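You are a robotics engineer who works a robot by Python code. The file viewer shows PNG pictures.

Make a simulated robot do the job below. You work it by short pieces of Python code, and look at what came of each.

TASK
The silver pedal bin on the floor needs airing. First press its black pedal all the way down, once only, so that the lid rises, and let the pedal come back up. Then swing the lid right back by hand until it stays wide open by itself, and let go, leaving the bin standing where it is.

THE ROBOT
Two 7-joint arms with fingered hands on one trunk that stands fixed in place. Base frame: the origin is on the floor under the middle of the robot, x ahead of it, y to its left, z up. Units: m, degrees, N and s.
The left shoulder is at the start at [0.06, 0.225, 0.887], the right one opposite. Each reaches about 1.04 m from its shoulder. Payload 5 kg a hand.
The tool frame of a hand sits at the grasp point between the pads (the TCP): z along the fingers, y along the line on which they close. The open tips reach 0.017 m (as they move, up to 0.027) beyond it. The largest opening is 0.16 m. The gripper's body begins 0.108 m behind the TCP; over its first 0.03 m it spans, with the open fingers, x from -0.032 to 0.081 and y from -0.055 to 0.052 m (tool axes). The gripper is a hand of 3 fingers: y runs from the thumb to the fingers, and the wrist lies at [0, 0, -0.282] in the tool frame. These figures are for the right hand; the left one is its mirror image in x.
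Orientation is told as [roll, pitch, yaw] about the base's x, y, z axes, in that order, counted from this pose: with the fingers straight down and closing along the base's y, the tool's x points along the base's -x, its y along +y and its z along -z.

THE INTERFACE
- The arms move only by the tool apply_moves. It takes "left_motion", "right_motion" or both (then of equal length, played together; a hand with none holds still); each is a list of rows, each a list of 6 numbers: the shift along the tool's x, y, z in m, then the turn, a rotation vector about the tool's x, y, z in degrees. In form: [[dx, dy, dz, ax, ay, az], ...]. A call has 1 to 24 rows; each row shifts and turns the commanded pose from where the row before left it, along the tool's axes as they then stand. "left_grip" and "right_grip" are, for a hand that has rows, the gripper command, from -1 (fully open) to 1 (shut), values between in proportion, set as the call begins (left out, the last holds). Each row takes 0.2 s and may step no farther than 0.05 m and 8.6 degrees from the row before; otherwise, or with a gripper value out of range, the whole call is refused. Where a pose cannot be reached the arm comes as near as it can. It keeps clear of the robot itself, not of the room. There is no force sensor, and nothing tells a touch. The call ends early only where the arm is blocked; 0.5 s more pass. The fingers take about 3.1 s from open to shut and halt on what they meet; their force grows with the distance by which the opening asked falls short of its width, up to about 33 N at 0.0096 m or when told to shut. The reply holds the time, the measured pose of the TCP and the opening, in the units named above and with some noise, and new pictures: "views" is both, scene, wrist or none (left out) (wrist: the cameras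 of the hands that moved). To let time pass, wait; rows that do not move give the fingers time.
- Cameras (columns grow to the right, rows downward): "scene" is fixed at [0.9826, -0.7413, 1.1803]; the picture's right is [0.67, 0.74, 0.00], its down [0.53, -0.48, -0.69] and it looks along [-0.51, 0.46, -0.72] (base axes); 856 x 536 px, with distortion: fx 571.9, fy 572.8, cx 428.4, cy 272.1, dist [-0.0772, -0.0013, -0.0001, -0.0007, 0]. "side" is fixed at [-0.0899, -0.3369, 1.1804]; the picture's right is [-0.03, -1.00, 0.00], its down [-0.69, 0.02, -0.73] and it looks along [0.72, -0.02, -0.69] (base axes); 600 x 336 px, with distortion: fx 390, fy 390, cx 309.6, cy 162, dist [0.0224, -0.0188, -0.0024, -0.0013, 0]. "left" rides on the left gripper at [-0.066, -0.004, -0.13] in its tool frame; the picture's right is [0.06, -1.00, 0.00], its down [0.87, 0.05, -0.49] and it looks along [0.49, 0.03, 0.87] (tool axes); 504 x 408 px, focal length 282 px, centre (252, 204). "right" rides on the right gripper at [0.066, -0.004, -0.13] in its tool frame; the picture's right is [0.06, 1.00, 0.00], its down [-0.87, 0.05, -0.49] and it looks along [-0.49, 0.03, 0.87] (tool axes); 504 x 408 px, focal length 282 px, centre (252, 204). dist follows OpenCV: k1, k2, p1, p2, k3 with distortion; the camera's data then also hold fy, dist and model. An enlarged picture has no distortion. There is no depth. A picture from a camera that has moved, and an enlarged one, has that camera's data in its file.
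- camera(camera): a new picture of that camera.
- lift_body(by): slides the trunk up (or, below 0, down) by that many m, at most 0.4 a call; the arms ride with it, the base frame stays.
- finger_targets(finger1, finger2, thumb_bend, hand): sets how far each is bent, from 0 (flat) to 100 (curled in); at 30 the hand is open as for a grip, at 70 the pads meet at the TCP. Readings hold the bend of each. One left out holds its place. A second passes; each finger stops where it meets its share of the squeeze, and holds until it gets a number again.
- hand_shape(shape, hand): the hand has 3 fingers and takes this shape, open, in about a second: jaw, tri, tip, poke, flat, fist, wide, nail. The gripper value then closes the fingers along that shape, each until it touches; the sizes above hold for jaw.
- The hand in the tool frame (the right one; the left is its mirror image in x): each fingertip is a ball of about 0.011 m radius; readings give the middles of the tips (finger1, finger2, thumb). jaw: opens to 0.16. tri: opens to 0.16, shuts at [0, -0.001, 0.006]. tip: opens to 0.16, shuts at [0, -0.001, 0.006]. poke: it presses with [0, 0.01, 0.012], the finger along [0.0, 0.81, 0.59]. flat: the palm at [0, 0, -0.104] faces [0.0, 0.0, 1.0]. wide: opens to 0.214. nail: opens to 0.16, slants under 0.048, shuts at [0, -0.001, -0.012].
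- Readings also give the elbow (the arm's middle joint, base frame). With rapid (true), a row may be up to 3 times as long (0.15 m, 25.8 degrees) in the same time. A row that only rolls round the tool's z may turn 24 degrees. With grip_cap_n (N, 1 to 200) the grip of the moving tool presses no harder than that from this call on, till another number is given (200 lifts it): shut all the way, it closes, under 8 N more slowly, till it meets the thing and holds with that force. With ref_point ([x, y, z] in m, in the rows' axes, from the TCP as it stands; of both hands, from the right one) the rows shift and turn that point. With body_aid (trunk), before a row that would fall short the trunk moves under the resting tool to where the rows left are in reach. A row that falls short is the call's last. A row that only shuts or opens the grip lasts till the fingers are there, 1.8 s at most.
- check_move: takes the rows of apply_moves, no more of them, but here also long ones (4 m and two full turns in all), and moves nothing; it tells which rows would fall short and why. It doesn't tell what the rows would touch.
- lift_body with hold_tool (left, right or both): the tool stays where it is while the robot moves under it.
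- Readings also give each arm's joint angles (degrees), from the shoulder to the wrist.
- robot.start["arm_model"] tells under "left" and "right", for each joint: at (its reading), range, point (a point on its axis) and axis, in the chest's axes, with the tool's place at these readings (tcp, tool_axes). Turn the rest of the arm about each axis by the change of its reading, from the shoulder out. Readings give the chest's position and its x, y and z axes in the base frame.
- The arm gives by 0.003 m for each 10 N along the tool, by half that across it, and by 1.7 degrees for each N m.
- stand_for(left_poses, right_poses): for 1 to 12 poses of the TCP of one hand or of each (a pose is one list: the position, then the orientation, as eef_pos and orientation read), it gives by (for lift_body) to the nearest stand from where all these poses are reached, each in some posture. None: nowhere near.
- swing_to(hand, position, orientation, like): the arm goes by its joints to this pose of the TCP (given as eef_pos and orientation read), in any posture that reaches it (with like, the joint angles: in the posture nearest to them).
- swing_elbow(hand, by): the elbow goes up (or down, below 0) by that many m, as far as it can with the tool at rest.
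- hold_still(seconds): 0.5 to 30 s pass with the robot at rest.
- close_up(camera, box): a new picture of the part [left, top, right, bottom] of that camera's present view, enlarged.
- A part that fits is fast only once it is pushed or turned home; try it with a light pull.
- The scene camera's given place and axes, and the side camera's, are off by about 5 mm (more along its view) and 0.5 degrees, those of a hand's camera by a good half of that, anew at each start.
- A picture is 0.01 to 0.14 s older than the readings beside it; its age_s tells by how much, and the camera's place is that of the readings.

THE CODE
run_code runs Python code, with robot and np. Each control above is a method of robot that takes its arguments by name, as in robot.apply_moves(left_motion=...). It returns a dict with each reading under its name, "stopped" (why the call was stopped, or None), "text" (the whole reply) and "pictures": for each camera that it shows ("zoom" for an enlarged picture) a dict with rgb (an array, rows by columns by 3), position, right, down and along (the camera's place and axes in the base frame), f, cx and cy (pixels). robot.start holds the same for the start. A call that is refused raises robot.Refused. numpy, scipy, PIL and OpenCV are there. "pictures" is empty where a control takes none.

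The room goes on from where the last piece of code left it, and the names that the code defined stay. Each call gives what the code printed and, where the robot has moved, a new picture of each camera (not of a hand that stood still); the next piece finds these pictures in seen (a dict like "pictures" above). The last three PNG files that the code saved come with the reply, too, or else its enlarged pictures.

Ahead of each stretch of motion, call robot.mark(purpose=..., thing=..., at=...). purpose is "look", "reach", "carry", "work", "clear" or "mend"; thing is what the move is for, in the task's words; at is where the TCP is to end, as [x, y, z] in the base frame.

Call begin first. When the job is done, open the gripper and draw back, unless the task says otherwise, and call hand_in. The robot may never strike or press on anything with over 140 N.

Request:
begin()

```text
The code runs in /workdir/runs/start0.
time_s: 0.0
left_eef_pos: [0.6923, -0.0145, 0.8152]
left_orientation: [0.0, 0.0, -0.1]
left_width: 0.1602
left_shape: jaw
left_bend: [30.0, 30.0, 30.0]
left_fingertips: [[-0.0145, 0.0915, 0.0061], [0.0145, 0.0915, 0.0062], [-0.0004, -0.0913, 0.0049]]
left_joint angles: [-34.1, 56.8, -21.2, 54.2, -29.2, 93.7, 83.2]
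left_elbow: [0.3639, 0.1134, 1.1314]
right_eef_pos: [0.4004, -0.6181, 0.7717]
right_orientation: [-0.1, 0.0, 0.0]
right_width: 0.1598
right_shape: jaw
right_bend: [30.0, 30.0, 30.0]
right_fingertips: [[0.0152, 0.0898, 0.007], [-0.0147, 0.0899, 0.007], [-0.0005, -0.0916, 0.005]]
right_joint angles: [40.2, 11.5, -2.7, 100.0, -34.9, 65.5, -142.5]
right_elbow: [0.1482, -0.4286, 1.222]
trunk travel left (down, up): [-0.275, 0.315]
chest position: [-0.0003, -0.0003, 0.8869]
chest axes: [[1.0, 0.0, -0.0001], [0.0, 1.0, 0.0002], [0.0001, -0.0002, 1.0]]
at 0 s; pictures: scene, right, left, side
```

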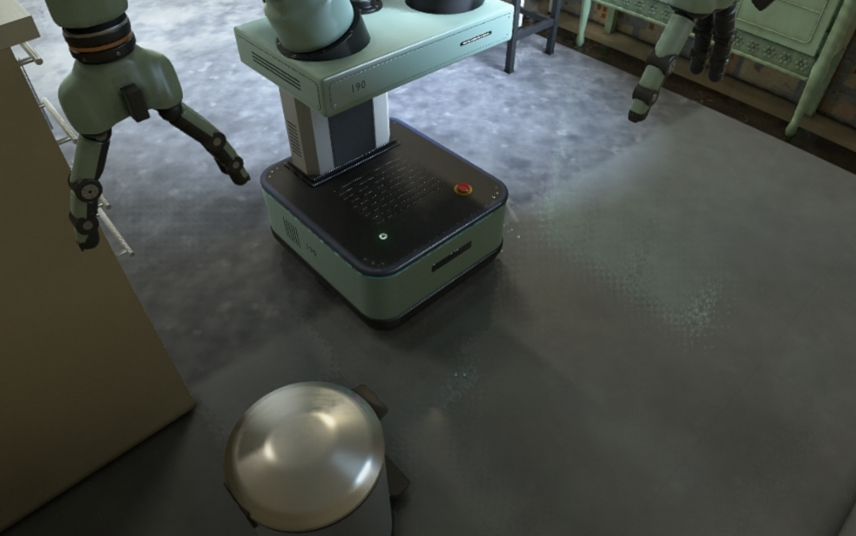

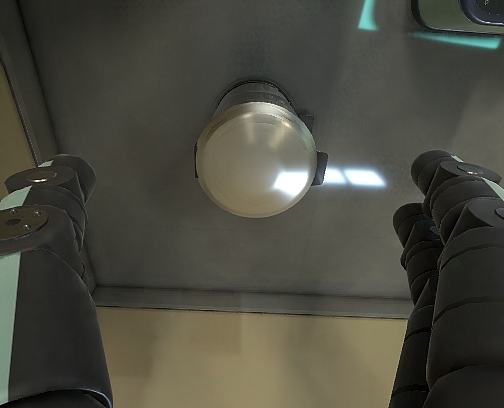

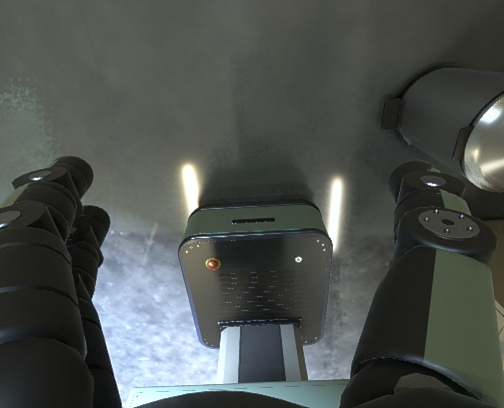

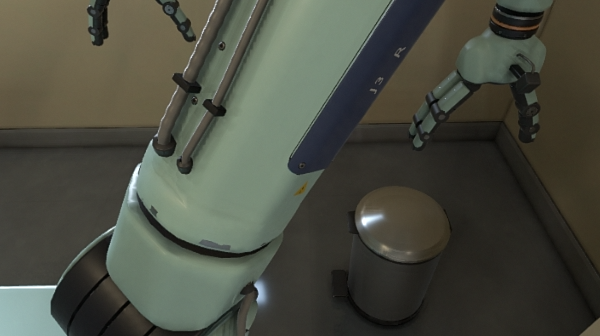

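```python
import json
print(robot.start.keys())
for k,v in robot.start['pictures'].items():
    print(k,{a:b for a,b in v.items() if a!='rgb'})
print(robot.start['arm_model'])
from PIL import Image
Z={}
for name,cam,box in [('a','scene',[200,356,440,536]),('b','side',[305,170,485,336]),('c','right',[170,60,350,230]),('d','left',[364,50,504,200])]:
    r=robot.close_up(camera=cam,box=box)
    p=r['pictures']['zoom']; Z[name]=p
    print(name,p['rgb'].shape,{a:b for a,b in p.items() if a!='rgb'})
    Image.fromarray(p['rgb']).save(f'z_{name}.png')
```

```text
dict_keys(['stopped', 'text', 'time_s', 'left_eef_pos', 'left_orientation', 'left_width', 'left_shape', 'left_bend', 'left_fingertips', 'left_joint angles', 'left_elbow', 'right_eef_pos', 'right_orientation', 'right_width', 'right_shape', 'right_bend', 'right_fingertips', 'right_joint angles', 'right_elbow', 'trunk travel left (down, up)', 'chest position', 'chest axes', 'pictures', 'arm_model'])
scene {'position': array([ 0.9826, -0.7413,  1.1803]), 'right': array([0.6699, 0.7425, 0.    ]), 'down': array([ 0.5349, -0.4826, -0.6935]), 'along': array([-0.5149,  0.4645, -0.7205]), 'f': 571.9, 'cx': 428.4, 'cy': 272.1, 'fy': 572.8, 'dist': array([-0.0772, -0.0013, -0.0001, -0.0007,  0.    ]), 'model': 'radial', 'age_s': 0.092}
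right {'position': array([ 0.3343, -0.6222,  0.9037]), 'right': array([-6.090e-02,  9.982e-01, -3.000e-04]), 'down': array([0.8693, 0.0532, 0.4913]), 'along': array([ 0.4904,  0.0296, -0.871 ]), 'f': 282.0, 'cx': 252.0, 'cy': 204.0, 'age_s': 0.089}
left {'position': array([ 0.7587, -0.0184,  0.943 ]), 'right': array([-0.0617, -0.9981, -0.0011]), 'down': array([-0.8691,  0.0532,  0.4917]), 'along': array([-0.4907,  0.0313, -0.8707]), 'f': 282.0, 'cx': 252.0, 'cy': 204.0, 'age_s': 0.094}
side {'position': array([-0.0899, -0.3369,  1.1804]), 'right': array([-0.0257, -0.9997,  0.    ]), 'down': array([-0.6884,  0.0177, -0.7252]), 'along': array([ 0.7249, -0.0186, -0.6886]), 'f': 390.0, 'cx': 309.6, 'cy': 162.0, 'fy': 390.0, 'dist': array([ 0.0224, -0.0188, -0.0024, -0.0013,  0.    ]), 'model': 'radial', 'age_s': 0.073}
{'left': {'at': [-34.12, 56.75, -21.21, 54.16, -29.18, 93.71, 83.16], 'range': [[-129.0, 129.0], [-84.0, 118.0], [-147.0, 147.0], [2.0, 147.0], [-164.0, 164.0], [-164.0, 164.0], [-172.0, 172.0]], 'point': [[0.0599, 0.1664, -0.1604], [0.0599, 0.225, 0.0], [0.1433, 0.1945, 0.0815], [0.3623, 0.1136, 0.2429], [0.4731, 0.0713, 0.2583], [0.6925, -0.014, 0.2099], [0.6925, -0.014, 0.1399]], 'axis': [[-0.0001, 0.3431, 0.9393], [0.561, 0.7776, -0.2839], [-0.6923, 0.2526, -0.676], [0.3588, 0.9332, -0.0187], [-0.9129, 0.355, 0.2013], [-0.1032, 0.8599, 0.5], [-0.0002, 0.0002, 1.0]], 'slides': [False, False, False, False, False, False, False], 'tcp': [0.6925, -0.0141, -0.0719], 'tool_axes': [[-1.0, -0.0001, -0.0002], [-0.0001, 1.0, -0.0002], [0.0002, -0.0002, -1.0]]}, 'right': {'at': [40.17, 11.52, -2.72, 99.97, -34.88, 65.45, -142.52], 'range': [[-129.0, 129.0], [-84.0, 118.0], [-147.0, 147.0], [2.0, 147.0], [-164.0, 164.0], [-164.0, 164.0], [-172.0, 172.0]], 'point': [[0.0599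, -0.1661, -0.1603], [0.0599, -0.2247, 0.0001], [0.0783, -0.2797, 0.1057], [0.1491, -0.4299, 0.3359], [0.2367, -0.5045, 0.3032], [0.4001, -0.6177, 0.1683], [0.4001, -0.6177, 0.0983]], 'axis': [[0.0001, 0.3427, -0.9394], [0.645, 0.7179, 0.262], [0.1525, -0.4568, 0.8764], [0.6798, 0.6922, 0.2425], [0.6801, -0.4712, -0.5616], [0.6872, 0.5267, -0.5003], [0.0, -0.0002, -1.0]], 'slides': [False, False, False, False, False, False, False], 'tcp': [0.4001, -0.6177, -0.1134], 'tool_axes': [[-1.0, 0.0, 0.0], [0.0, 1.0, -0.0002], [0.0, -0.0002, -1.0]]}}
a (537, 856, 3) {'position': array([ 0.9826, -0.7413,  1.1803]), 'right': array([0.6699, 0.7425, 0.    ]), 'down': array([ 0.5349, -0.4826, -0.6935]), 'along': array([-0.5149,  0.4645, -0.7205]), 'f': 1633.7, 'cx': 747.1, 'cy': -239.7, 'age_s': 0.092}
b (332, 600, 3) {'position': array([-0.0899, -0.3369,  1.1804]), 'right': array([-0.0257, -0.9997,  0.    ]), 'down': array([-0.6884,  0.0177, -0.7252]), 'along': array([ 0.7249, -0.0186, -0.6886]), 'f': 779.9, 'cx': 129.4, 'cy': -16.1, 'age_s': 0.073}
c (408, 504, 3) {'position': array([ 0.3343, -0.6222,  0.9037]), 'right': array([-6.090e-02,  9.982e-01, -3.000e-04]), 'down': array([0.8693, 0.0532, 0.4913]), 'along': array([ 0.4904,  0.0296, -0.871 ]), 'f': 676.9, 'cx': 232.8, 'cy': 345.6, 'age_s': 0.089}
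d (408, 504, 3) {'position': array([ 0.7587, -0.0184,  0.943 ]), 'right': array([-0.0617, -0.9981, -0.0011]), 'down': array([-0.8691,  0.0532,  0.4917]), 'along': array([-0.4907,  0.0313, -0.8707]), 'f': 767.1, 'cx': -181.4, 'cy': 418.9, 'age_s': 0.094}
at 0 s; pictures: z_b.png, z_c.png, z_d.png
```

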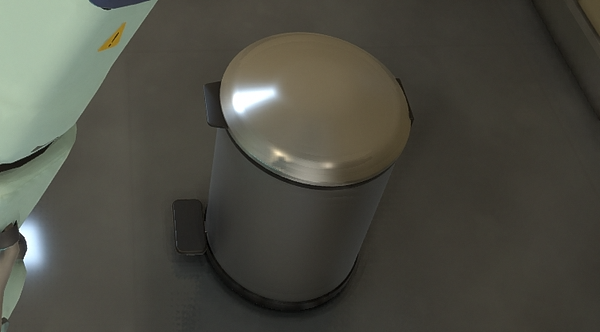

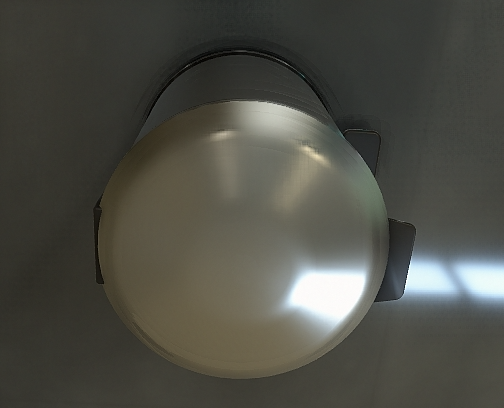

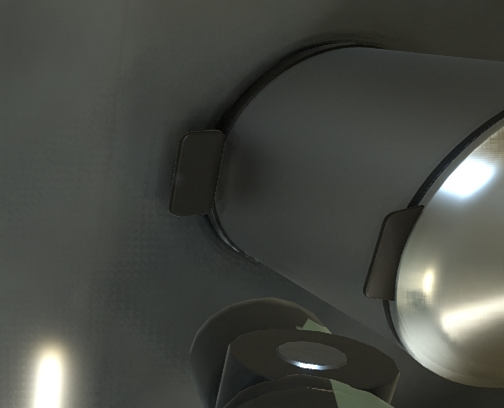

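```python
def zoom(name,cam,box,gain=1.8,scale=2):
    r=robot.close_up(camera=cam,box=box)
    p=r['pictures']['zoom']; Z[name]=p
    im=(255*np.clip((p['rgb']/255.)**0.75*gain/1.3,0,1)).astype(np.uint8)
    I=Image.fromarray(im)
    if scale!=1: I=I.resize((I.width*scale,I.height*scale),Image.LANCZOS)
    I.save(f'z_{name}.png'); p['scale']=scale
    print(name,p['rgb'].shape,p['f'],p['cx'],p['cy'])
zoom('a2','scene',[205,365,425,536],scale=1)
zoom('b2','side',[315,180,465,330],scale=3)
zoom('d2','left',[370,60,504,180],scale=2)
```

```text
a2 (537, 856, 3) 1718.5 778.6 -279.4
b2 (332, 600, 3) 863.3 122.1 -39.9
d2 (408, 504, 3) 958.9 -352.8 489.6
at 0 s; pictures: z_a2.png, z_b2.png, z_d2.png
```

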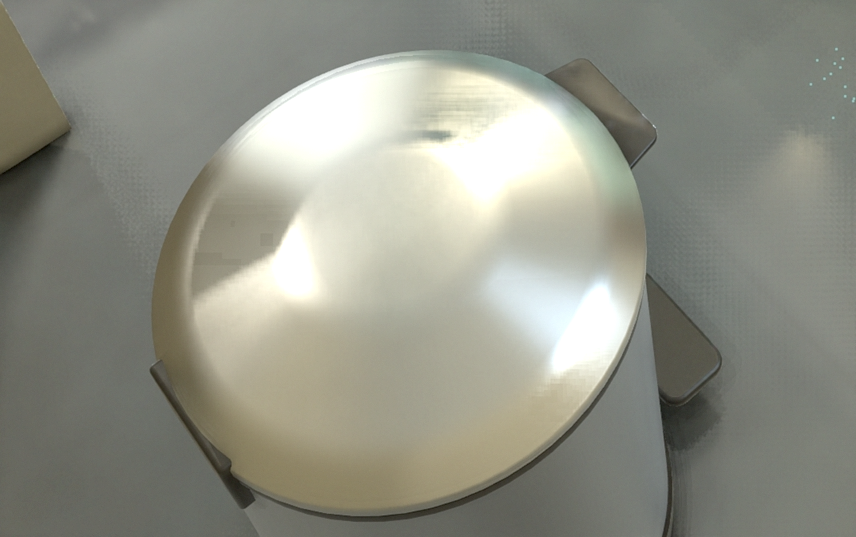

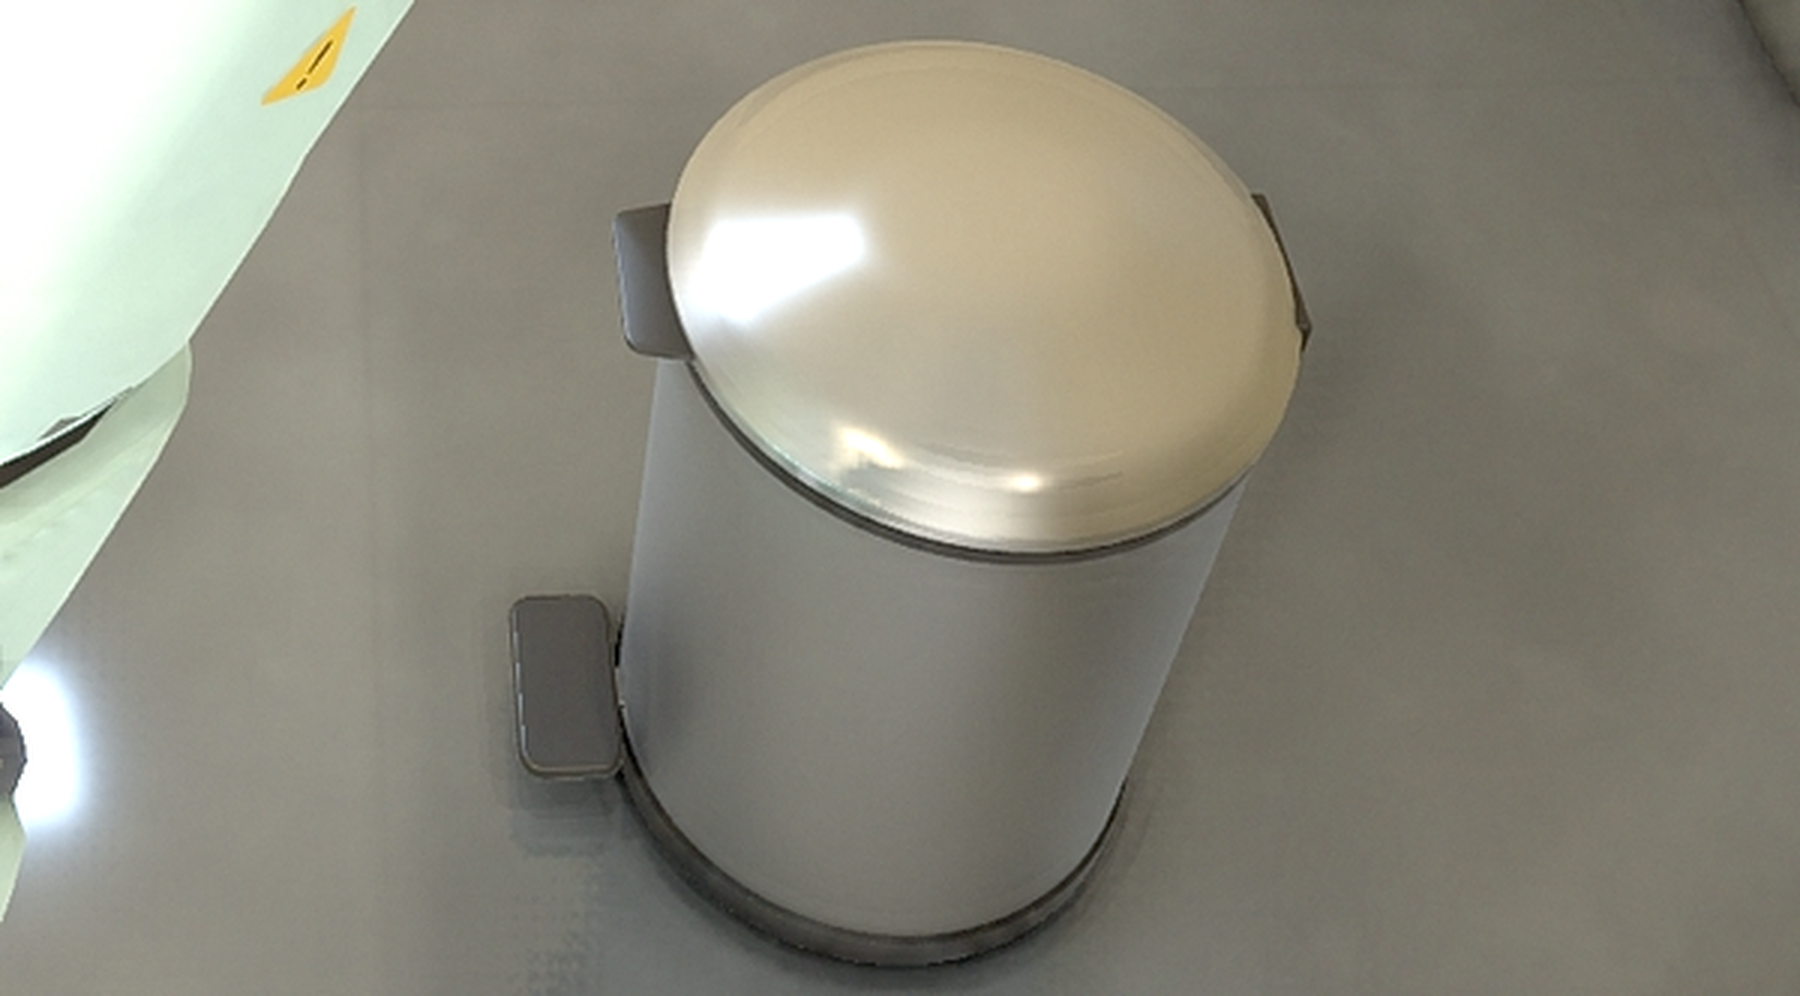

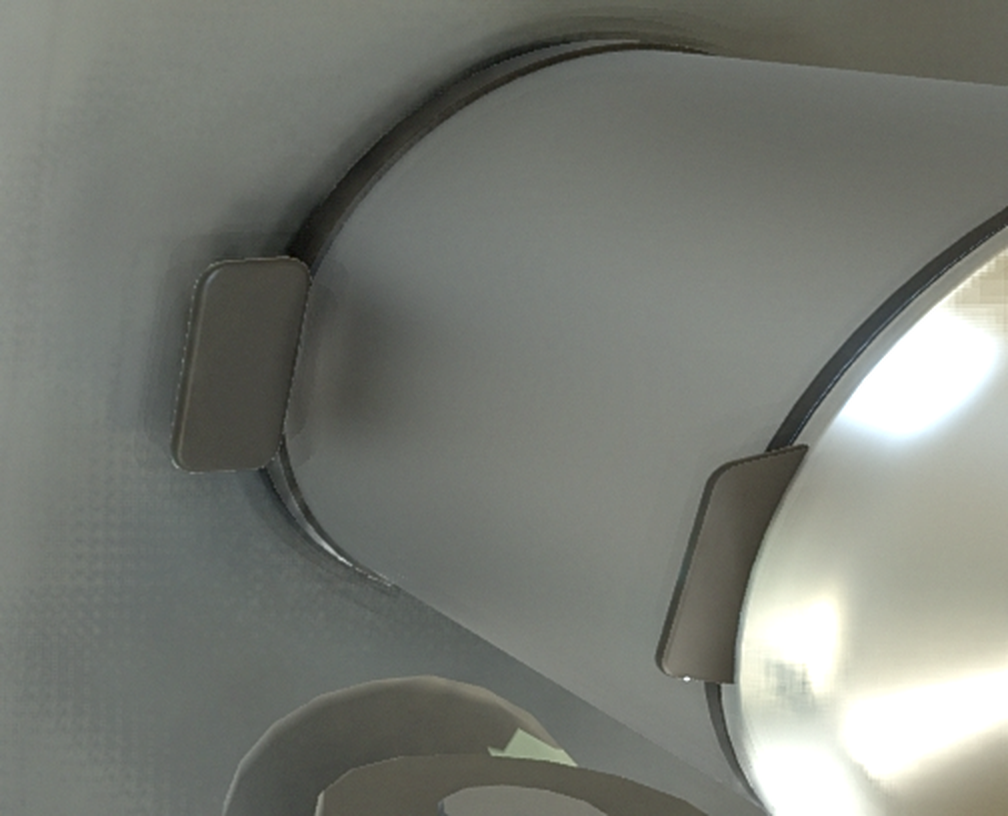

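```python
def ray(p,u,v,s=None):
    s=s or p.get('scale',1)
    u=(u+0.5)/s-0.5; v=(v+0.5)/s-0.5
    d=p['along']+p['right']*(u-p['cx'])/p['f']+p['down']*(v-p['cy'])/p['f']
    return np.array(p['position']),d/np.linalg.norm(d)
def tri(obs):
    A=np.zeros((3,3));b=np.zeros(3);R=[]
    for n,u,v in obs:
        o,d=ray(Z[n],u,v);M=np.eye(3)-np.outer(d,d);A+=M;b+=M@o;R.append((o,M))
    x=np.linalg.solve(A,b)
    return x.round(4),[round(float(np.linalg.norm(M@(x-o))),4) for o,M in R]
def onz(n,u,v,z):
    o,d=ray(Z[n],u,v);return (o+d*(z-o[2])/d[2]).round(4)
print('tab far(+x) outer', tri([('a2',661,131),('b2',612,213),('d2',714,468),('c',404,299)]))
print('tab near outer', tri([('a2',583,55),('b2',627,353),('d2',656,676),('c',417,223)]))
print('ped far outer', tri([('a2',727,362),('b2',509,597),('d2',200,262)]))
print('ped near outer', tri([('b2',522,773),('d2',172,470),('c',382,130)]))
print('ped far inner', tri([('a2',677,408),('b2',605,595),('d2',312,256)]))
print('ped near inner', tri([('b2',624,770),('d2',272,468),('c',343,129)]))
print('hinge near', tri([('a2',151,368),('b2',1311,326),('c',95,208)]))
print('hinge far', tri([('a2',220,470),('b2',1265,195),('c',97,283)]))
from scipy.optimize import least_squares
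rim={'a2':[(152,310),(175,225),(230,138),(320,76),(430,50),(540,74),(610,132),(646,230),(630,320),(560,430),(470,492),(370,516),(280,502)],
'b2':[(668,240),(700,140),(800,65),(930,41),(1080,70),(1200,140),(1300,345),(1255,465),(1150,535),(1030,552),(900,522),(780,452),(700,360)],
'c':[(98,240),(130,150),(240,100),(340,135),(389,240),(350,330),(240,378),(135,332)]}
def res(x):
    out=[]
    for n,pts in rim.items():
        for u,v in pts:
            o,d=ray(Z[n],u,v);q=o+d*(x[2]-o[2])/d[2]
            out.append(np.hypot(*(q[:2]-x[:2]))-x[3])
    return out
s=least_squares(res,[.55,-.6,.3,.11]);print(s.x,np.round(s.fun,4))
for u,v in [(900,966),(750,932),(650,840),(1050,922),(1120,820)]: 
    q=onz('b2',u,v,0);print(q,np.hypot(*(q[:2]-s.x[:2])))
```

```text
tab far(+x) outer (array([ 0.5809, -0.4541,  0.3505]), [0.0086, 0.0021, 0.0084, 0.0066])
tab near outer (array([ 0.5122, -0.4551,  0.3484]), [0.0085, 0.0028, 0.0068, 0.005])
ped far outer (array([ 0.5921, -0.4253,  0.0295]), [0.0087, 0.0072, 0.0086])
ped near outer (array([ 0.5015, -0.4225,  0.0343]), [0.0035, 0.0068, 0.0035])
ped far inner (array([ 0.5924, -0.4729,  0.0309]), [0.0066, 0.006, 0.0073])
ped near inner (array([ 0.5013, -0.4705,  0.0352]), [0.0035, 0.0088, 0.0054])
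hinge near (array([ 0.5166, -0.7269,  0.3557]), [0.0053, 0.0044, 0.0018])
hinge far (array([ 0.5832, -0.7269,  0.3568]), [0.0048, 0.0046, 0.0028])
[ 0.54837465 -0.60290198  0.35222258  0.12566015] [ 0.0047  0.0021  0.003   0.0008 -0.0016 -0.0045 -0.0056 -0.0058 -0.0068
 -0.0034  0.0004  0.0032  0.0046  0.003   0.0042  0.0026  0.0005 -0.0022
 -0.0037 -0.0053 -0.0021  0.0011  0.0028  0.0016  0.0012  0.002  -0.0031
 -0.0029 -0.0029 -0.0013  0.0025  0.0036  0.0063  0.0011]
[ 0.4231 -0.5948 -0.    ] 0.12553637306207252
[ 0.4408 -0.528   0.    ] 0.1310824665579899
[ 0.4864 -0.4863  0.    ] 0.13204877863238618
[ 0.4419 -0.6681  0.    ] 0.1248504441315483
[ 0.4906 -0.7125  0.    ] 0.1238936484197674
at 0 s; pictures: none, as the robot has not moved
```

```python
from scipy.spatial.transform import Rotation as Rot
import cv2
S=robot.start['pictures']
def ray_raw(p,u,v):
    if 'dist' in p:
        K=np.array([[p['f'],0,p['cx']],[0,p['fy'],p['cy']],[0,0,1]])
        x,y=cv2.undistortPoints(np.array([[[u,v]]],float),K,np.array(p['dist']))[0,0]
    else: x,y=(u-p['cx'])/p['f'],(v-p['cy'])/p['f']
    d=p['along']+p['right']*x+p['down']*y
    return np.array(p['position']),d/np.linalg.norm(d)
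def rawz(p,u,v,z):
    o,d=ray_raw(p,u,v);return (o+d*(z-o[2])/d[2]).round(3)
print('cab corner',rawz(S['scene'],196,405,0),rawz(S['scene'],10,528,0))
print('cab top corner @.85,.9',rawz(S['scene'],38,15,.85),rawz(S['scene'],38,15,.9))
c=rawz(S['scene'],196,405,0)
for uv in [(38,15),(40,37),(10,47),(132,253),(75,140)]:
    o,d=ray_raw(S['scene'],*uv);print(uv,(o+d*(c[0]-o[0])/d[0]).round(3))
print('walls',rawz(S['side'],497,140,0),rawz(S['side'],590,305,0),rawz(S['side'],100,148,0),rawz(S['right'],95,305,0),rawz(S['right'],95,287,0),rawz(S['right'],58,130,0))
# bundle
camof={'a':'scene','a2':'scene','b':'side','b2':'side','c':'right','d':'left','d2':'left'}
cams=['scene','side','right','left']
pts={'tabF':[('a2',661,131),('b2',612,213),('d2',714,468),('c',404,299)],
'tabN':[('a2',583,55),('b2',627,353),('d2',656,676),('c',417,223)],
'pFO':[('a2',727,362),('b2',509,597),('d2',200,262)],
'pNO':[('b2',522,773),('d2',172,470),('c',382,130)],
'pFI':[('a2',677,408),('b2',605,595),('d2',312,256)],
'pNI':[('b2',624,770),('d2',272,468),('c',343,129)],
'hN':[('a2',151,368),('b2',1311,326),('c',95,208)],
'hF':[('a2',220,470),('b2',1265,195),('c',97,283)]}
names=list(pts)
base={'b2':[(900,966),(750,932),(650,840),(1050,922),(1120,820)]}
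def cray(x,n,u,v):
    i=cams.index(camof[n]);o,d=ray(Z[n],u,v)
    return o+x[6*i:6*i+3],Rot.from_rotvec(x[6*i+3:6*i+6]).apply(d)
def res(x):
    out=[]
    for i,cn in enumerate(cams):
        k=1 if i<2 else .55
        out+=list(x[6*i:6*i+3]/(.004*k))+list(x[6*i+3:6*i+6]/(np.radians(.4)*k))
    for j,nm in enumerate(names):
        P=x[29+3*j:32+3*j]
        for n,u,v in pts[nm]:
            o,d=cray(x,n,u,v);e=(P-o)-d*((P-o)@d);out+=list(e/.0015)
    for n,pp in rim.items():
        for u,v in pp:
            o,d=cray(x,n,u,v);q=o+d*(x[26]-o[2])/d[2]
            out.append((np.hypot(*(q[:2]-x[24:26]))-x[27])/.0015)
    for n,pp in base.items():
        for u,v in pp:
            o,d=cray(x,n,u,v);q=o+d*(0-o[2])/d[2]
            out.append((np.hypot(*(q[:2]-x[24:26]))-x[28])/.0015)
    return np.array(out)
x0=np.r_[np.zeros(24),.548,-.6,.352,.125,.125,np.concatenate([tri(pts[n])[0] for n in names])]
sol=least_squares(res,x0);X=sol.x
print('rms',np.sqrt(np.mean(sol.fun**2)))
for i,cn in enumerate(cams):print(cn,X[6*i:6*i+3].round(4),np.degrees(X[6*i+3:6*i+6]).round(2))
print('lid',X[24:29].round(4))
for j,nm in enumerate(names):print(nm,X[29+3*j:32+3*j].round(4))
print(robot.start['text'][:600])
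```

```text
cab corner [ 0.094 -0.683  0.   ] [ 0.104 -1.13   0.   ]
cab top corner @.85,.9 [-0.079 -0.609  0.85 ] [ 0.082 -0.629  0.9  ]
(38, 15) [ 0.094 -0.63   0.904]
(40, 37) [ 0.094 -0.639  0.876]
(10, 47) [ 0.094 -0.679  0.876]
(132, 253) [ 0.094 -0.653  0.483]
(75, 140) [ 0.094 -0.655  0.72 ]
walls [ 1.277 -1.245  0.   ] [ 0.471 -1.239  0.   ] [1.268 0.578 0.   ] [ 1.421 -1.282 -0.   ] [ 1.305 -1.257 -0.   ] [ 0.609 -1.229  0.   ]
rms 0.5371669007104309
scene [0.002  0.0039 0.0018] [ 0.07  0.02 -0.38]
side [0.0005 0.001  0.0034] [-0.18  0.24  0.15]
right [-0.0015  0.0007 -0.0025] [0.01 0.2  0.05]
left [ 0.0007 -0.0021  0.001 ] [-0.39 -0.08  0.13]
lid [ 0.5476 -0.5999  0.3514  0.1258  0.1292]
tabF [ 0.5808 -0.4536  0.3524]
tabN [ 0.5121 -0.4547  0.3506]
pFO [ 0.5933 -0.4256  0.034 ]
pNO [ 0.4992 -0.426   0.0363]
pFI [ 0.5936 -0.4731  0.0359]
pNI [ 0.4991 -0.4739  0.0375]
hN [ 0.5146 -0.7238  0.356 ]
hF [ 0.5813 -0.724   0.3563]
time_s: 0.0
left_eef_pos: [0.6923, -0.0145, 0.8152]
left_orientation: [0.0, 0.0, -0.1]
left_width: 0.1602
left_shape: jaw
left_bend: [30.0, 30.0, 30.0]
left_fingertips: [[-0.0145, 0.0915, 0.0061], [0.0145, 0.0915, 0.0062], [-0.0004, -0.0913, 0.0049]]
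left_joint angles: [-34.1, 56.8, -21.2, 54.2, -29.2, 93.7, 83.2]
left_elbow: [0.3639, 0.1134, 1.1314]
right_eef_pos: [0.4004, -0.6181, 0.7717]
right_orientation: [-0.1, 0.0, 0.0]
right_width: 0.1598
right_shape: jaw
right_bend: [30.0, 30.0, 30.0]
right_fingertips: [[0.0152, 0.0898, 0.007], [-0.0147, 0.0899, 0.007], [-0.0005, -0.0916, 0.005]]
right
at 0 s; pictures: none, as the robot has not moved
```

```python
zoom('h','scene',[20,20,290,270],scale=1)
zoom('t1','left',[435,115,495,175],scale=2)
zoom('t2','side',[330,195,400,250],scale=2)
```

```text
h (537, 856, 3) 1153.9 945.7 540.7
t1 (408, 504, 3) 1917.9 -1196.4 605.2
t2 (332, 600, 3) 2351.8 -34.3 -199.0
at 0 s; pictures: z_h.png, z_t1.png, z_t2.png
```

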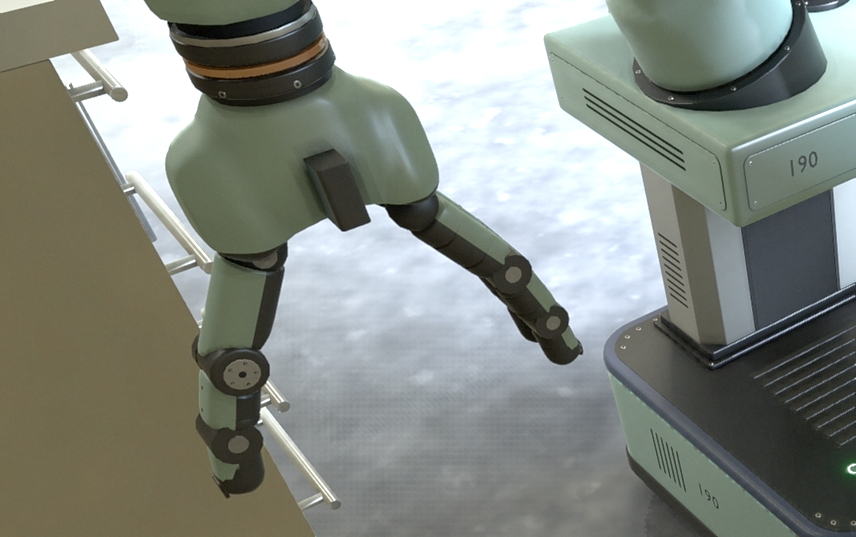

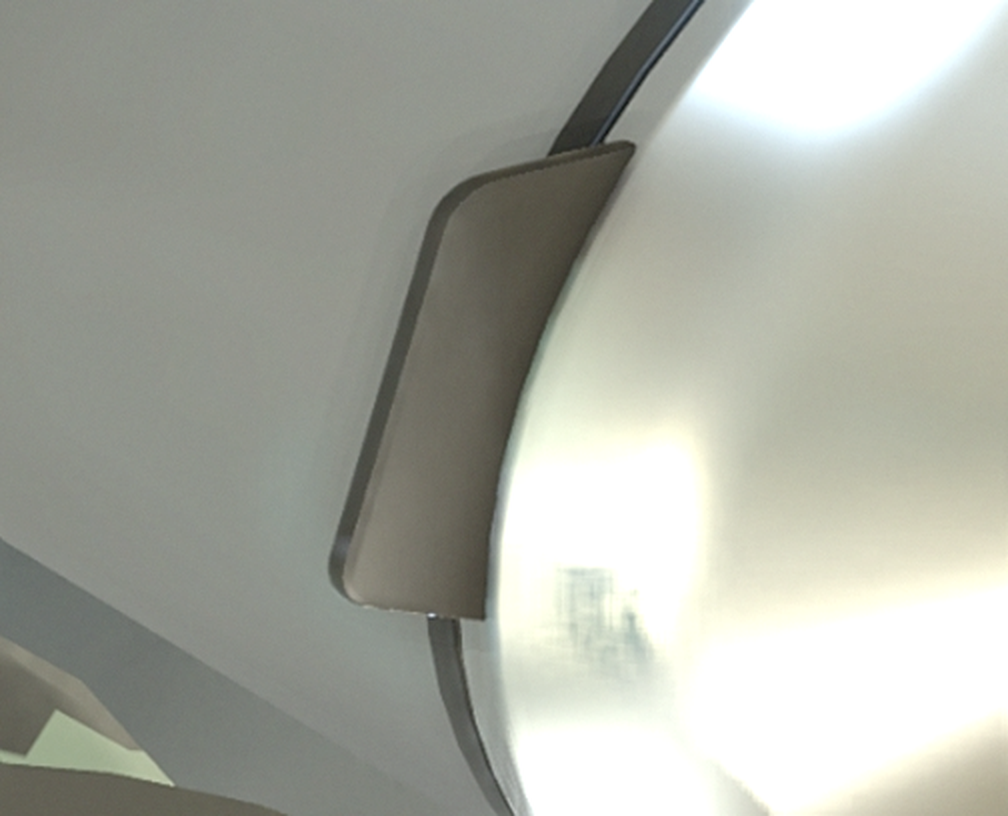

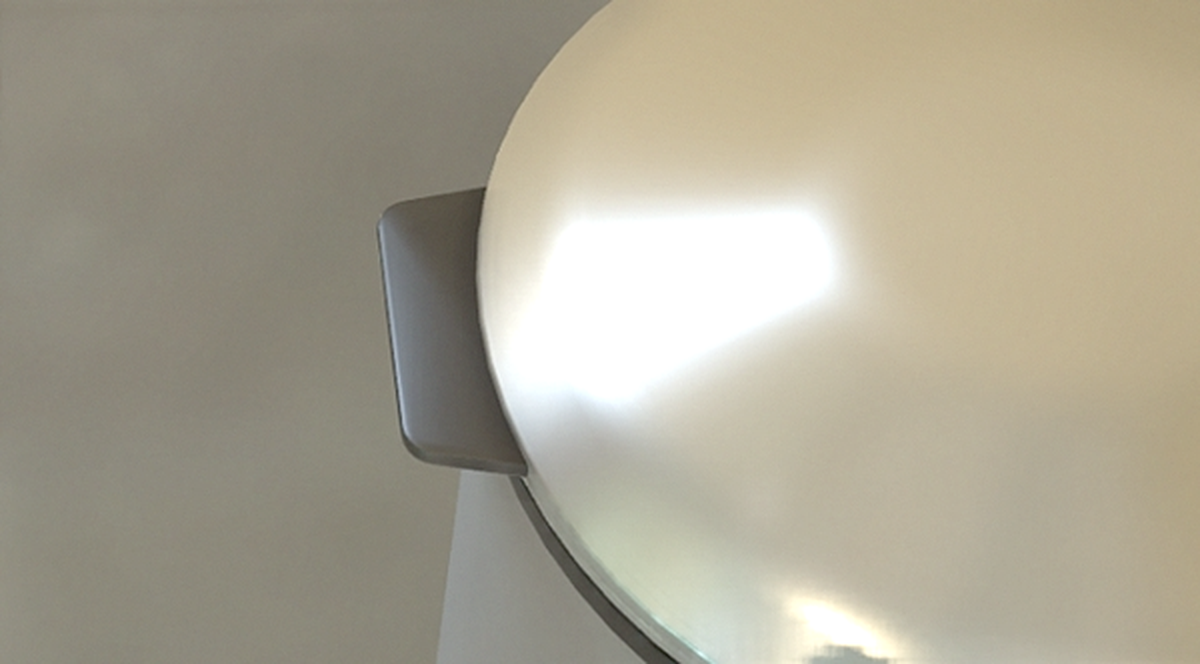

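```python
AM=robot.start['arm_model']['right']
q0=np.array(AM['at']);PT=np.array(AM['point']);AX=np.array(AM['axis']);RG=np.array(AM['range'])
R0=np.diag([-1.,1,-1])
def ori(r,p,y): return Rot.from_euler('xyz',[r,p,y],degrees=True).as_matrix()@R0
def rpy(R): return Rot.from_matrix(R@R0.T).as_euler('xyz',degrees=True)
def fk(q,h):
    R=np.eye(3);t=np.zeros(3);P=[]
    for i in range(7):
        P.append(R@PT[i]+t)
        Ri=Rot.from_rotvec(AX[i]/np.linalg.norm(AX[i])*np.radians(q[i]-q0[i])).as_matrix()
        t=t+R@(PT[i]-Ri@PT[i]);R=R@Ri
    c=np.array([0,0,h])
    return R@np.array(AM['tcp'])+t+c,R@np.array(AM['tool_axes']).T,np.array(P)+c
def ik(p,R,h,qs,w=1e-4):
    def f(q):
        a,B,_=fk(q,h)
        return np.r_[a-p,0.3*Rot.from_matrix(B@R.T).as_rotvec(),w*(q-qs)*0.1]
    s=least_squares(f,np.clip(qs,RG[:,0]+2.1,RG[:,1]-2.1),bounds=(RG[:,0]+2,RG[:,1]-2))
    return s.x,np.linalg.norm(s.fun[:6])
def slerp(Ra,Rb,t): return Rot.from_rotvec(Rot.from_matrix(Rb@Ra.T).as_rotvec()*t).as_matrix()@Ra
HG=np.array([0.547,-0.724,0.353])
def arc(th,rad=0.270,off=0,x=0.547):
    t=np.radians(th);return np.array([x,HG[1]+rad*np.cos(t)-off*np.sin(t),HG[2]+rad*np.sin(t)+off*np.cos(t)])
def Rx(a): return Rot.from_euler('x',a,degrees=True).as_matrix()
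def sim(keys,h,q=None,n=5):
    q=q0.copy() if q is None else q
    pa,Ra,_=fk(q,h)
    for nm,p,R in keys:
        worst=0
        for t in np.linspace(0,1,n+1)[1:]:
            q,e=ik(pa+(np.array(p)-pa)*t,slerp(Ra,R,t),h,q);worst=max(worst,e)
        pa,Ra=np.array(p),R
        P=fk(q,h)[2]
        print(f'{nm:8s}',q.round(0),'err',round(worst,4),'elbow',P[3].round(2),'wrist',P[5].round(2))
for h in (0.70,):
  for Rp,a0,a1 in [(ori(-25,0,0),0,25),(ori(0,0,0)@np.eye(3),None,None)][:1]:
    keys=[('over',[.547,-.36,.35],Rp),('pedal',[.547,-.44,.015],Rp),('pre',[.547,-.40,.35],ori(-90,0,a0))]
    for th in (0,30,60,90,110):
        keys.append((f'lid{th}',arc(th),Rx(th)@ori(-90,0,a0+(a1-a0)*min(1,th/90))))
    sim(keys,h)
```

```text
over     [ -5.  50. -13. 110. -79.  44. -44.] err 0.0 elbow [ 0.39 -0.28  0.92] wrist [ 0.55 -0.24  0.61]
pedal    [ 14.  93. -18.  72. -89.  31. -32.] err 0.0 elbow [ 0.44 -0.31  0.61] wrist [ 0.55 -0.32  0.27]
pre      [-28.  98. -39.  85. -85.  89. -42.] err 0.0 elbow [ 0.42 -0.04  0.67] wrist [ 0.55 -0.12  0.35]
lid0     [-24.  97. -41.  87. -87.  84. -38.] err 0.0 elbow [ 0.43 -0.07  0.67] wrist [ 0.55 -0.17  0.35]
lid30    [ -28.   54.  -43.  119. -101.   53.  -28.] err 0.0 elbow [ 0.37 -0.17  0.95] wrist [ 0.51 -0.25  0.63]
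lid60    [ -8.  18. -37. 113. -72.  30. -76.] err 0.0 elbow [ 0.21 -0.36  1.05] wrist [ 0.47 -0.45  0.82]
lid90    [  47.   23.   -2.   75.   -7.   59. -162.] err 0.0 elbow [ 0.19 -0.48  0.98] wrist [ 0.43 -0.72  0.88]
lid110   [  68.   60.   79.   19.  -90.  115. -170.] err 0.0213 elbow [ 0.23 -0.58  0.78] wrist [ 0.41 -0.88  0.84]
at 0 s; pictures: none, as the robot has not moved
```

```python
def scan(h,a1,lag,tw=0,rad=0.268,ths=(0,20,40,60,75,90,100,110),x=0.547):
    q=np.array([-24,97,-41,87,-87,84,-38.]);out=[]
    for th in np.arange(0,111,5):
        f=min(1,th/90)
        R=Rx(th-lag*f)@ori(-90,0,a1*f)@Rot.from_euler('z',tw*f,degrees=True).as_matrix()
        q,e=ik(arc(th,rad,x=x),R,h,q)
        if th in (90,100,110): out.append(f'{th}: {q.round(0)} e{e:.3f} el{fk(q,h)[2][3].round(2)}')
    print('h',h,'a',a1,'lag',lag,'tw',tw);print('   '+'\n   '.join(out))
for h in (0.70,0.80):
    for a1,lag in [(10,10),(20,10),(20,0),(30,10)]:
        scan(h,a1,lag)
print(robot.stand_for(right_poses=[[.547,-.44,.012,-25,0,0],[.547,-.455,.35,-90,0,0],list(arc(100))+list(rpy(Rx(92)@ori(-90,0,20)))]))
```

```text
h 0.7 a 10 lag 10 tw 0
   90: [  29.   26.  -16.   72.  -27.   65. -148.] e0.000 el[ 0.24 -0.45  0.98]
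   100: [  40.   38.  -12.   46.  -24.   89. -167.] e0.000 el[ 0.27 -0.5   0.91]
   110: [  61.   55.   59.   21.  -90.  116. -170.] e0.029 el[ 0.26 -0.56  0.8 ]
h 0.7 a 20 lag 10 tw 0
   90: [  36.   21.  -10.   81.  -16.   50. -151.] e0.000 el[ 0.2  -0.45  1.  ]
   100: [  46.   32.   -6.   59.  -13.   73. -166.] e0.000 el[ 0.23 -0.5   0.94]
   110: [  65.   57.   69.   21.  -89.  112. -170.] e0.006 el[ 0.24 -0.57  0.79]
h 0.7 a 20 lag 0 tw 0
   90: [  41.   26.   -8.   71.  -12.   65. -161.] e0.000 el[ 0.21 -0.48  0.98]
   100: [  54.   40.    5.   43.  -21.   92. -170.] e0.000 el[ 0.23 -0.54  0.89]
   110: [  67.   59.   74.   20.  -90.  117. -170.] e0.032 el[ 0.23 -0.58  0.78]
h 0.7 a 30 lag 10 tw 0
   90: [  50.   18.    4.   89.   -4.   38. -158.] e0.000 el[ 0.16 -0.47  1.01]
   100: [  56.   27.    6.   69.   -3.   59. -169.] e0.000 el[ 0.18 -0.51  0.96]
   110: [  66.   44.   24.   40.  -24.   86. -170.] e0.000 el[ 0.2  -0.57  0.86]
h 0.8 a 10 lag 10 tw 0
   90: [  41.   31.   -0.   78.  -34.   52. -137.] e0.000 el[ 0.24 -0.49  1.05]
   100: [  50.   41.    4.   55.  -30.   74. -156.] e0.000 el[ 0.25 -0.53  0.98]
   110: [  61.   63.   60.   19.  -89.  110. -170.] e0.016 el[ 0.27 -0.57  0.85]
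h 0.8 a 20 lag 10 tw 0
   90: [  54.   28.   12.   87.  -31.   38. -136.] e0.000 el[ 0.2  -0.5   1.06]
   100: [  61.   37.   18.   66.  -26.   59. -154.] e0.000 el[ 0.2  -0.55  1.  ]
   110: [  62.   55.   23.   29.  -37.   92. -170.] e0.000 el[ 0.24 -0.58  0.88]
h 0.8 a 20 lag 0 tw 0
   90: [  59.   32.   17.   77.  -24.   52. -148.] e0.000 el[ 0.19 -0.53  1.03]
   100: [  62.   44.   18.   52.  -25.   77. -163.] e0.000 el[ 0.22 -0.56  0.96]
   110: [  67.   66.   75.   20.  -90.  110. -170.] e0.022 el[ 0.24 -0.59  0.83]
h 0.8 a 30 lag 10 tw 0
   90: [  26.   28.  -33.   93. -122.  -33.    2.] e0.000 el[ 0.25 -0.45  1.08]
   100: [  36.   36.  -31.   74. -119.  -56.   18.] e0.000 el[ 0.26 -0.49  1.03]
   110: [  49.   49.  -25.   47. -113.  -81.   37.] e0.000 el[ 0.26 -0.55  0.94]
{'stopped': None, 'text': 'by: -0.2', 'by': -0.2, 'pictures': {}}
at 0 s; pictures: scene, side
```

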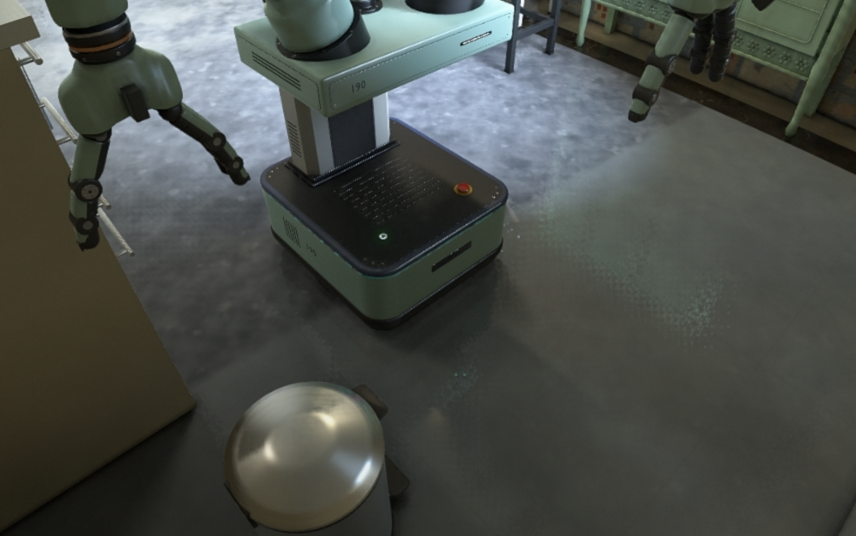

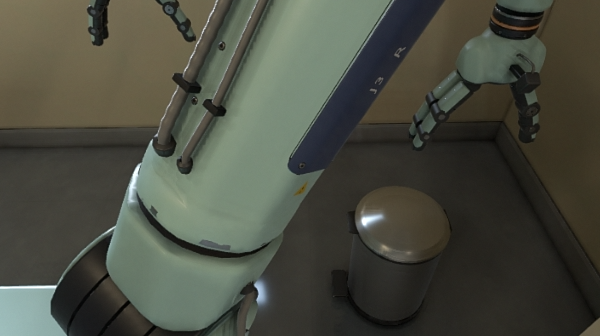

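```python
def rows_for(poses,p,R):
    rows=[]
    for P,Q in poses:
        rows.append(list(R.T@(np.array(P)-p))+list(np.degrees(Rot.from_matrix(R.T@Q).as_rotvec())))
        p,R=np.array(P),Q
    return [[float(v) for v in r] for r in rows]
def show(r):
    for k in ['stopped','time_s','right_eef_pos','right_orientation','right_width','right_bend','right_fingertips','right_joint angles','right_elbow','chest position']:
        print(k,r.get(k))
def go(poses,**kw):
    global cp,cR,last
    rows=rows_for(poses,cp,cR)
    last=robot.apply_moves(right_motion=rows,**kw)
    cp,cR=np.array(poses[-1][0]),poses[-1][1]
    show(last);print('cmd',cp.round(4),rpy(cR).round(1));return last
def chk(poses):
    rows=rows_for(poses,cp,cR)
    print('max step',max(np.linalg.norm(r[:3]) for r in rows),max(np.linalg.norm(r[3:]) for r in rows))
    print(robot.check_move(right_motion=rows)['text'])
def bez(C,n,ease=True):
    from math import comb
    C=np.array(C,float);k=len(C)-1;t=np.linspace(0,1,600)
    B=sum(comb(k,i)*(t**i*(1-t)**(k-i))[:,None]*C[i] for i in range(k+1))
    s=np.r_[0,np.cumsum(np.linalg.norm(np.diff(B,axis=0),axis=1))];s/=s[-1]
    w=np.ones(n)
    if ease: w[0]=.45;w[1]=.8;w[-1]=.35;w[-2]=.7
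    u=np.cumsum(w)/w.sum()
    return np.array([[np.interp(a,s,B[:,j]) for j in range(3)] for a in u]),u
robot.mark(purpose='reach',thing='black pedal',at=[0.546,-0.44,0.085])
last=robot.lift_body(by=-0.15);show(last)
cp=np.array(last['right_eef_pos']);cR=ori(*last['right_orientation'])
Rp=ori(-25,0,0)
P,u=bez([cp,[.49,-.36,.60],[.546,-.27,.36],[.546,-.438,.09]],20)
path=[(p,slerp(cR,Rp,min(1,a/0.7))) for p,a in zip(P,u)]
print(P.round(3));chk(path)
```

```text
stopped None
time_s 2.4
right_eef_pos [0.4011, -0.6179, 0.6218]
right_orientation [-0.1, 0.0, 0.0]
right_width 0.1598
right_bend [30.0, 30.0, 30.0]
right_fingertips [[0.0152, 0.0898, 0.007], [-0.0147, 0.0899, 0.007], [-0.0005, -0.0916, 0.005]]
right_joint angles [40.1, 11.7, -2.8, 100.1, -34.8, 65.1, -142.3]
right_elbow [0.1489, -0.4332, 1.0763]
chest position [-0.0002, -0.0004, 0.7392]
[[ 0.407 -0.601  0.62 ]
 [ 0.417 -0.572  0.615]
 [ 0.43  -0.536  0.606]
 [ 0.443 -0.501  0.593]
 [ 0.456 -0.469  0.575]
 [ 0.469 -0.439  0.553]
 [ 0.481 -0.412  0.527]
 [ 0.493 -0.39   0.496]
 [ 0.503 -0.373  0.462]
 [ 0.513 -0.361  0.426]
 [ 0.52  -0.355  0.388]
 [ 0.527 -0.353  0.349]
 [ 0.533 -0.355  0.311]
 [ 0.537 -0.361  0.272]
 [ 0.541 -0.371  0.234]
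 [ 0.543 -0.384  0.197]
 [ 0.545 -0.399  0.161]
 [ 0.546 -0.417  0.126]
 [ 0.546 -0.431  0.102]
 [ 0.546 -0.438  0.09 ]]
max step 0.03934003347345654 1.9437939110070281
every row is in reach
right fingertips at the last pose, as now bent (base frame): [[0.53, -0.358, 0.048], [0.56, -0.358, 0.048], [0.545, -0.522, 0.126]]
at 2 s; pictures: scene, right, left, side
```

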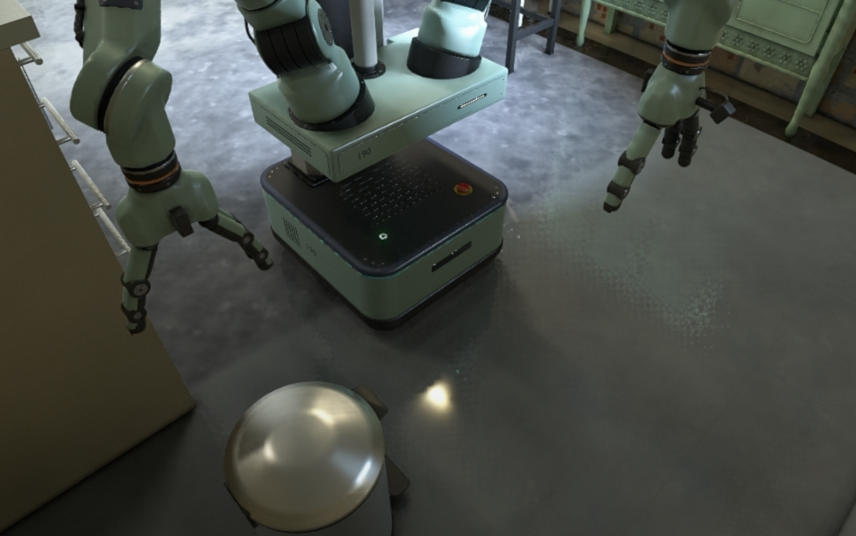

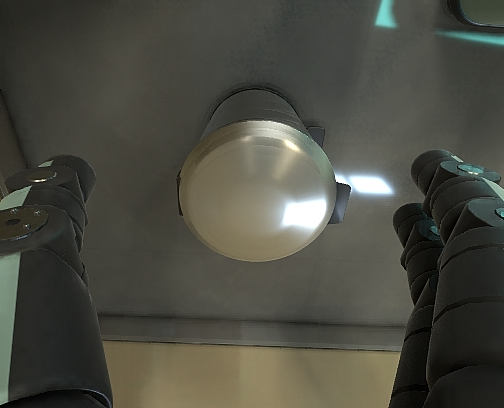

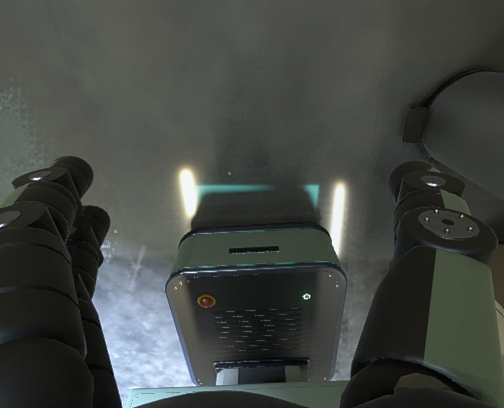

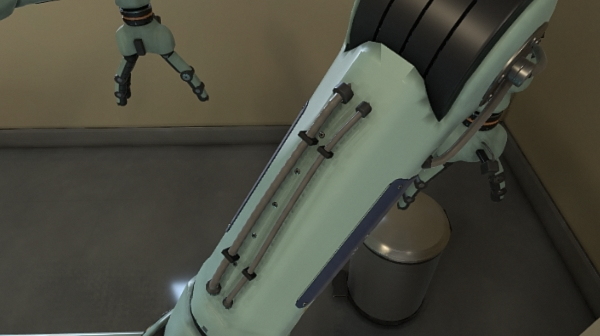

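```python
zoom('c1','right',[165,80,365,270],scale=2)
r=go(path,right_grip=1.0)
zoom('p1','right',[130,100,380,320],scale=2)
zoom('p2','left',[380,80,480,170],scale=2)
```

```text
c1 (408, 504, 3) 605.6 224.1 266.3
stopped None
time_s 6.9
right_eef_pos [0.5461, -0.4346, 0.0907]
right_orientation [-25.4, 0.0, -0.2]
right_width 0.0448
right_bend [60.0, 60.0, 58.0]
right_fingertips [[0.0145, 0.031, 0.007], [-0.0156, 0.0312, 0.0064], [-0.0001, -0.0365, 0.0055]]
right_joint angles [14.2, 86.6, -14.0, 79.4, -95.8, 34.8, -29.3]
right_elbow [0.4504, -0.3228, 0.6861]
chest position [-0.0005, -0.0007, 0.7381]
cmd [ 0.546 -0.438  0.09 ] [-25.   0.   0.]
p1 (408, 504, 3) 523.1 246.4 192.9
p2 (408, 504, 3) 1278.6 -554.9 562.1
at 8 s; pictures: scene, right, side, z_c1.png, z_p1.png, z_p2.png
```

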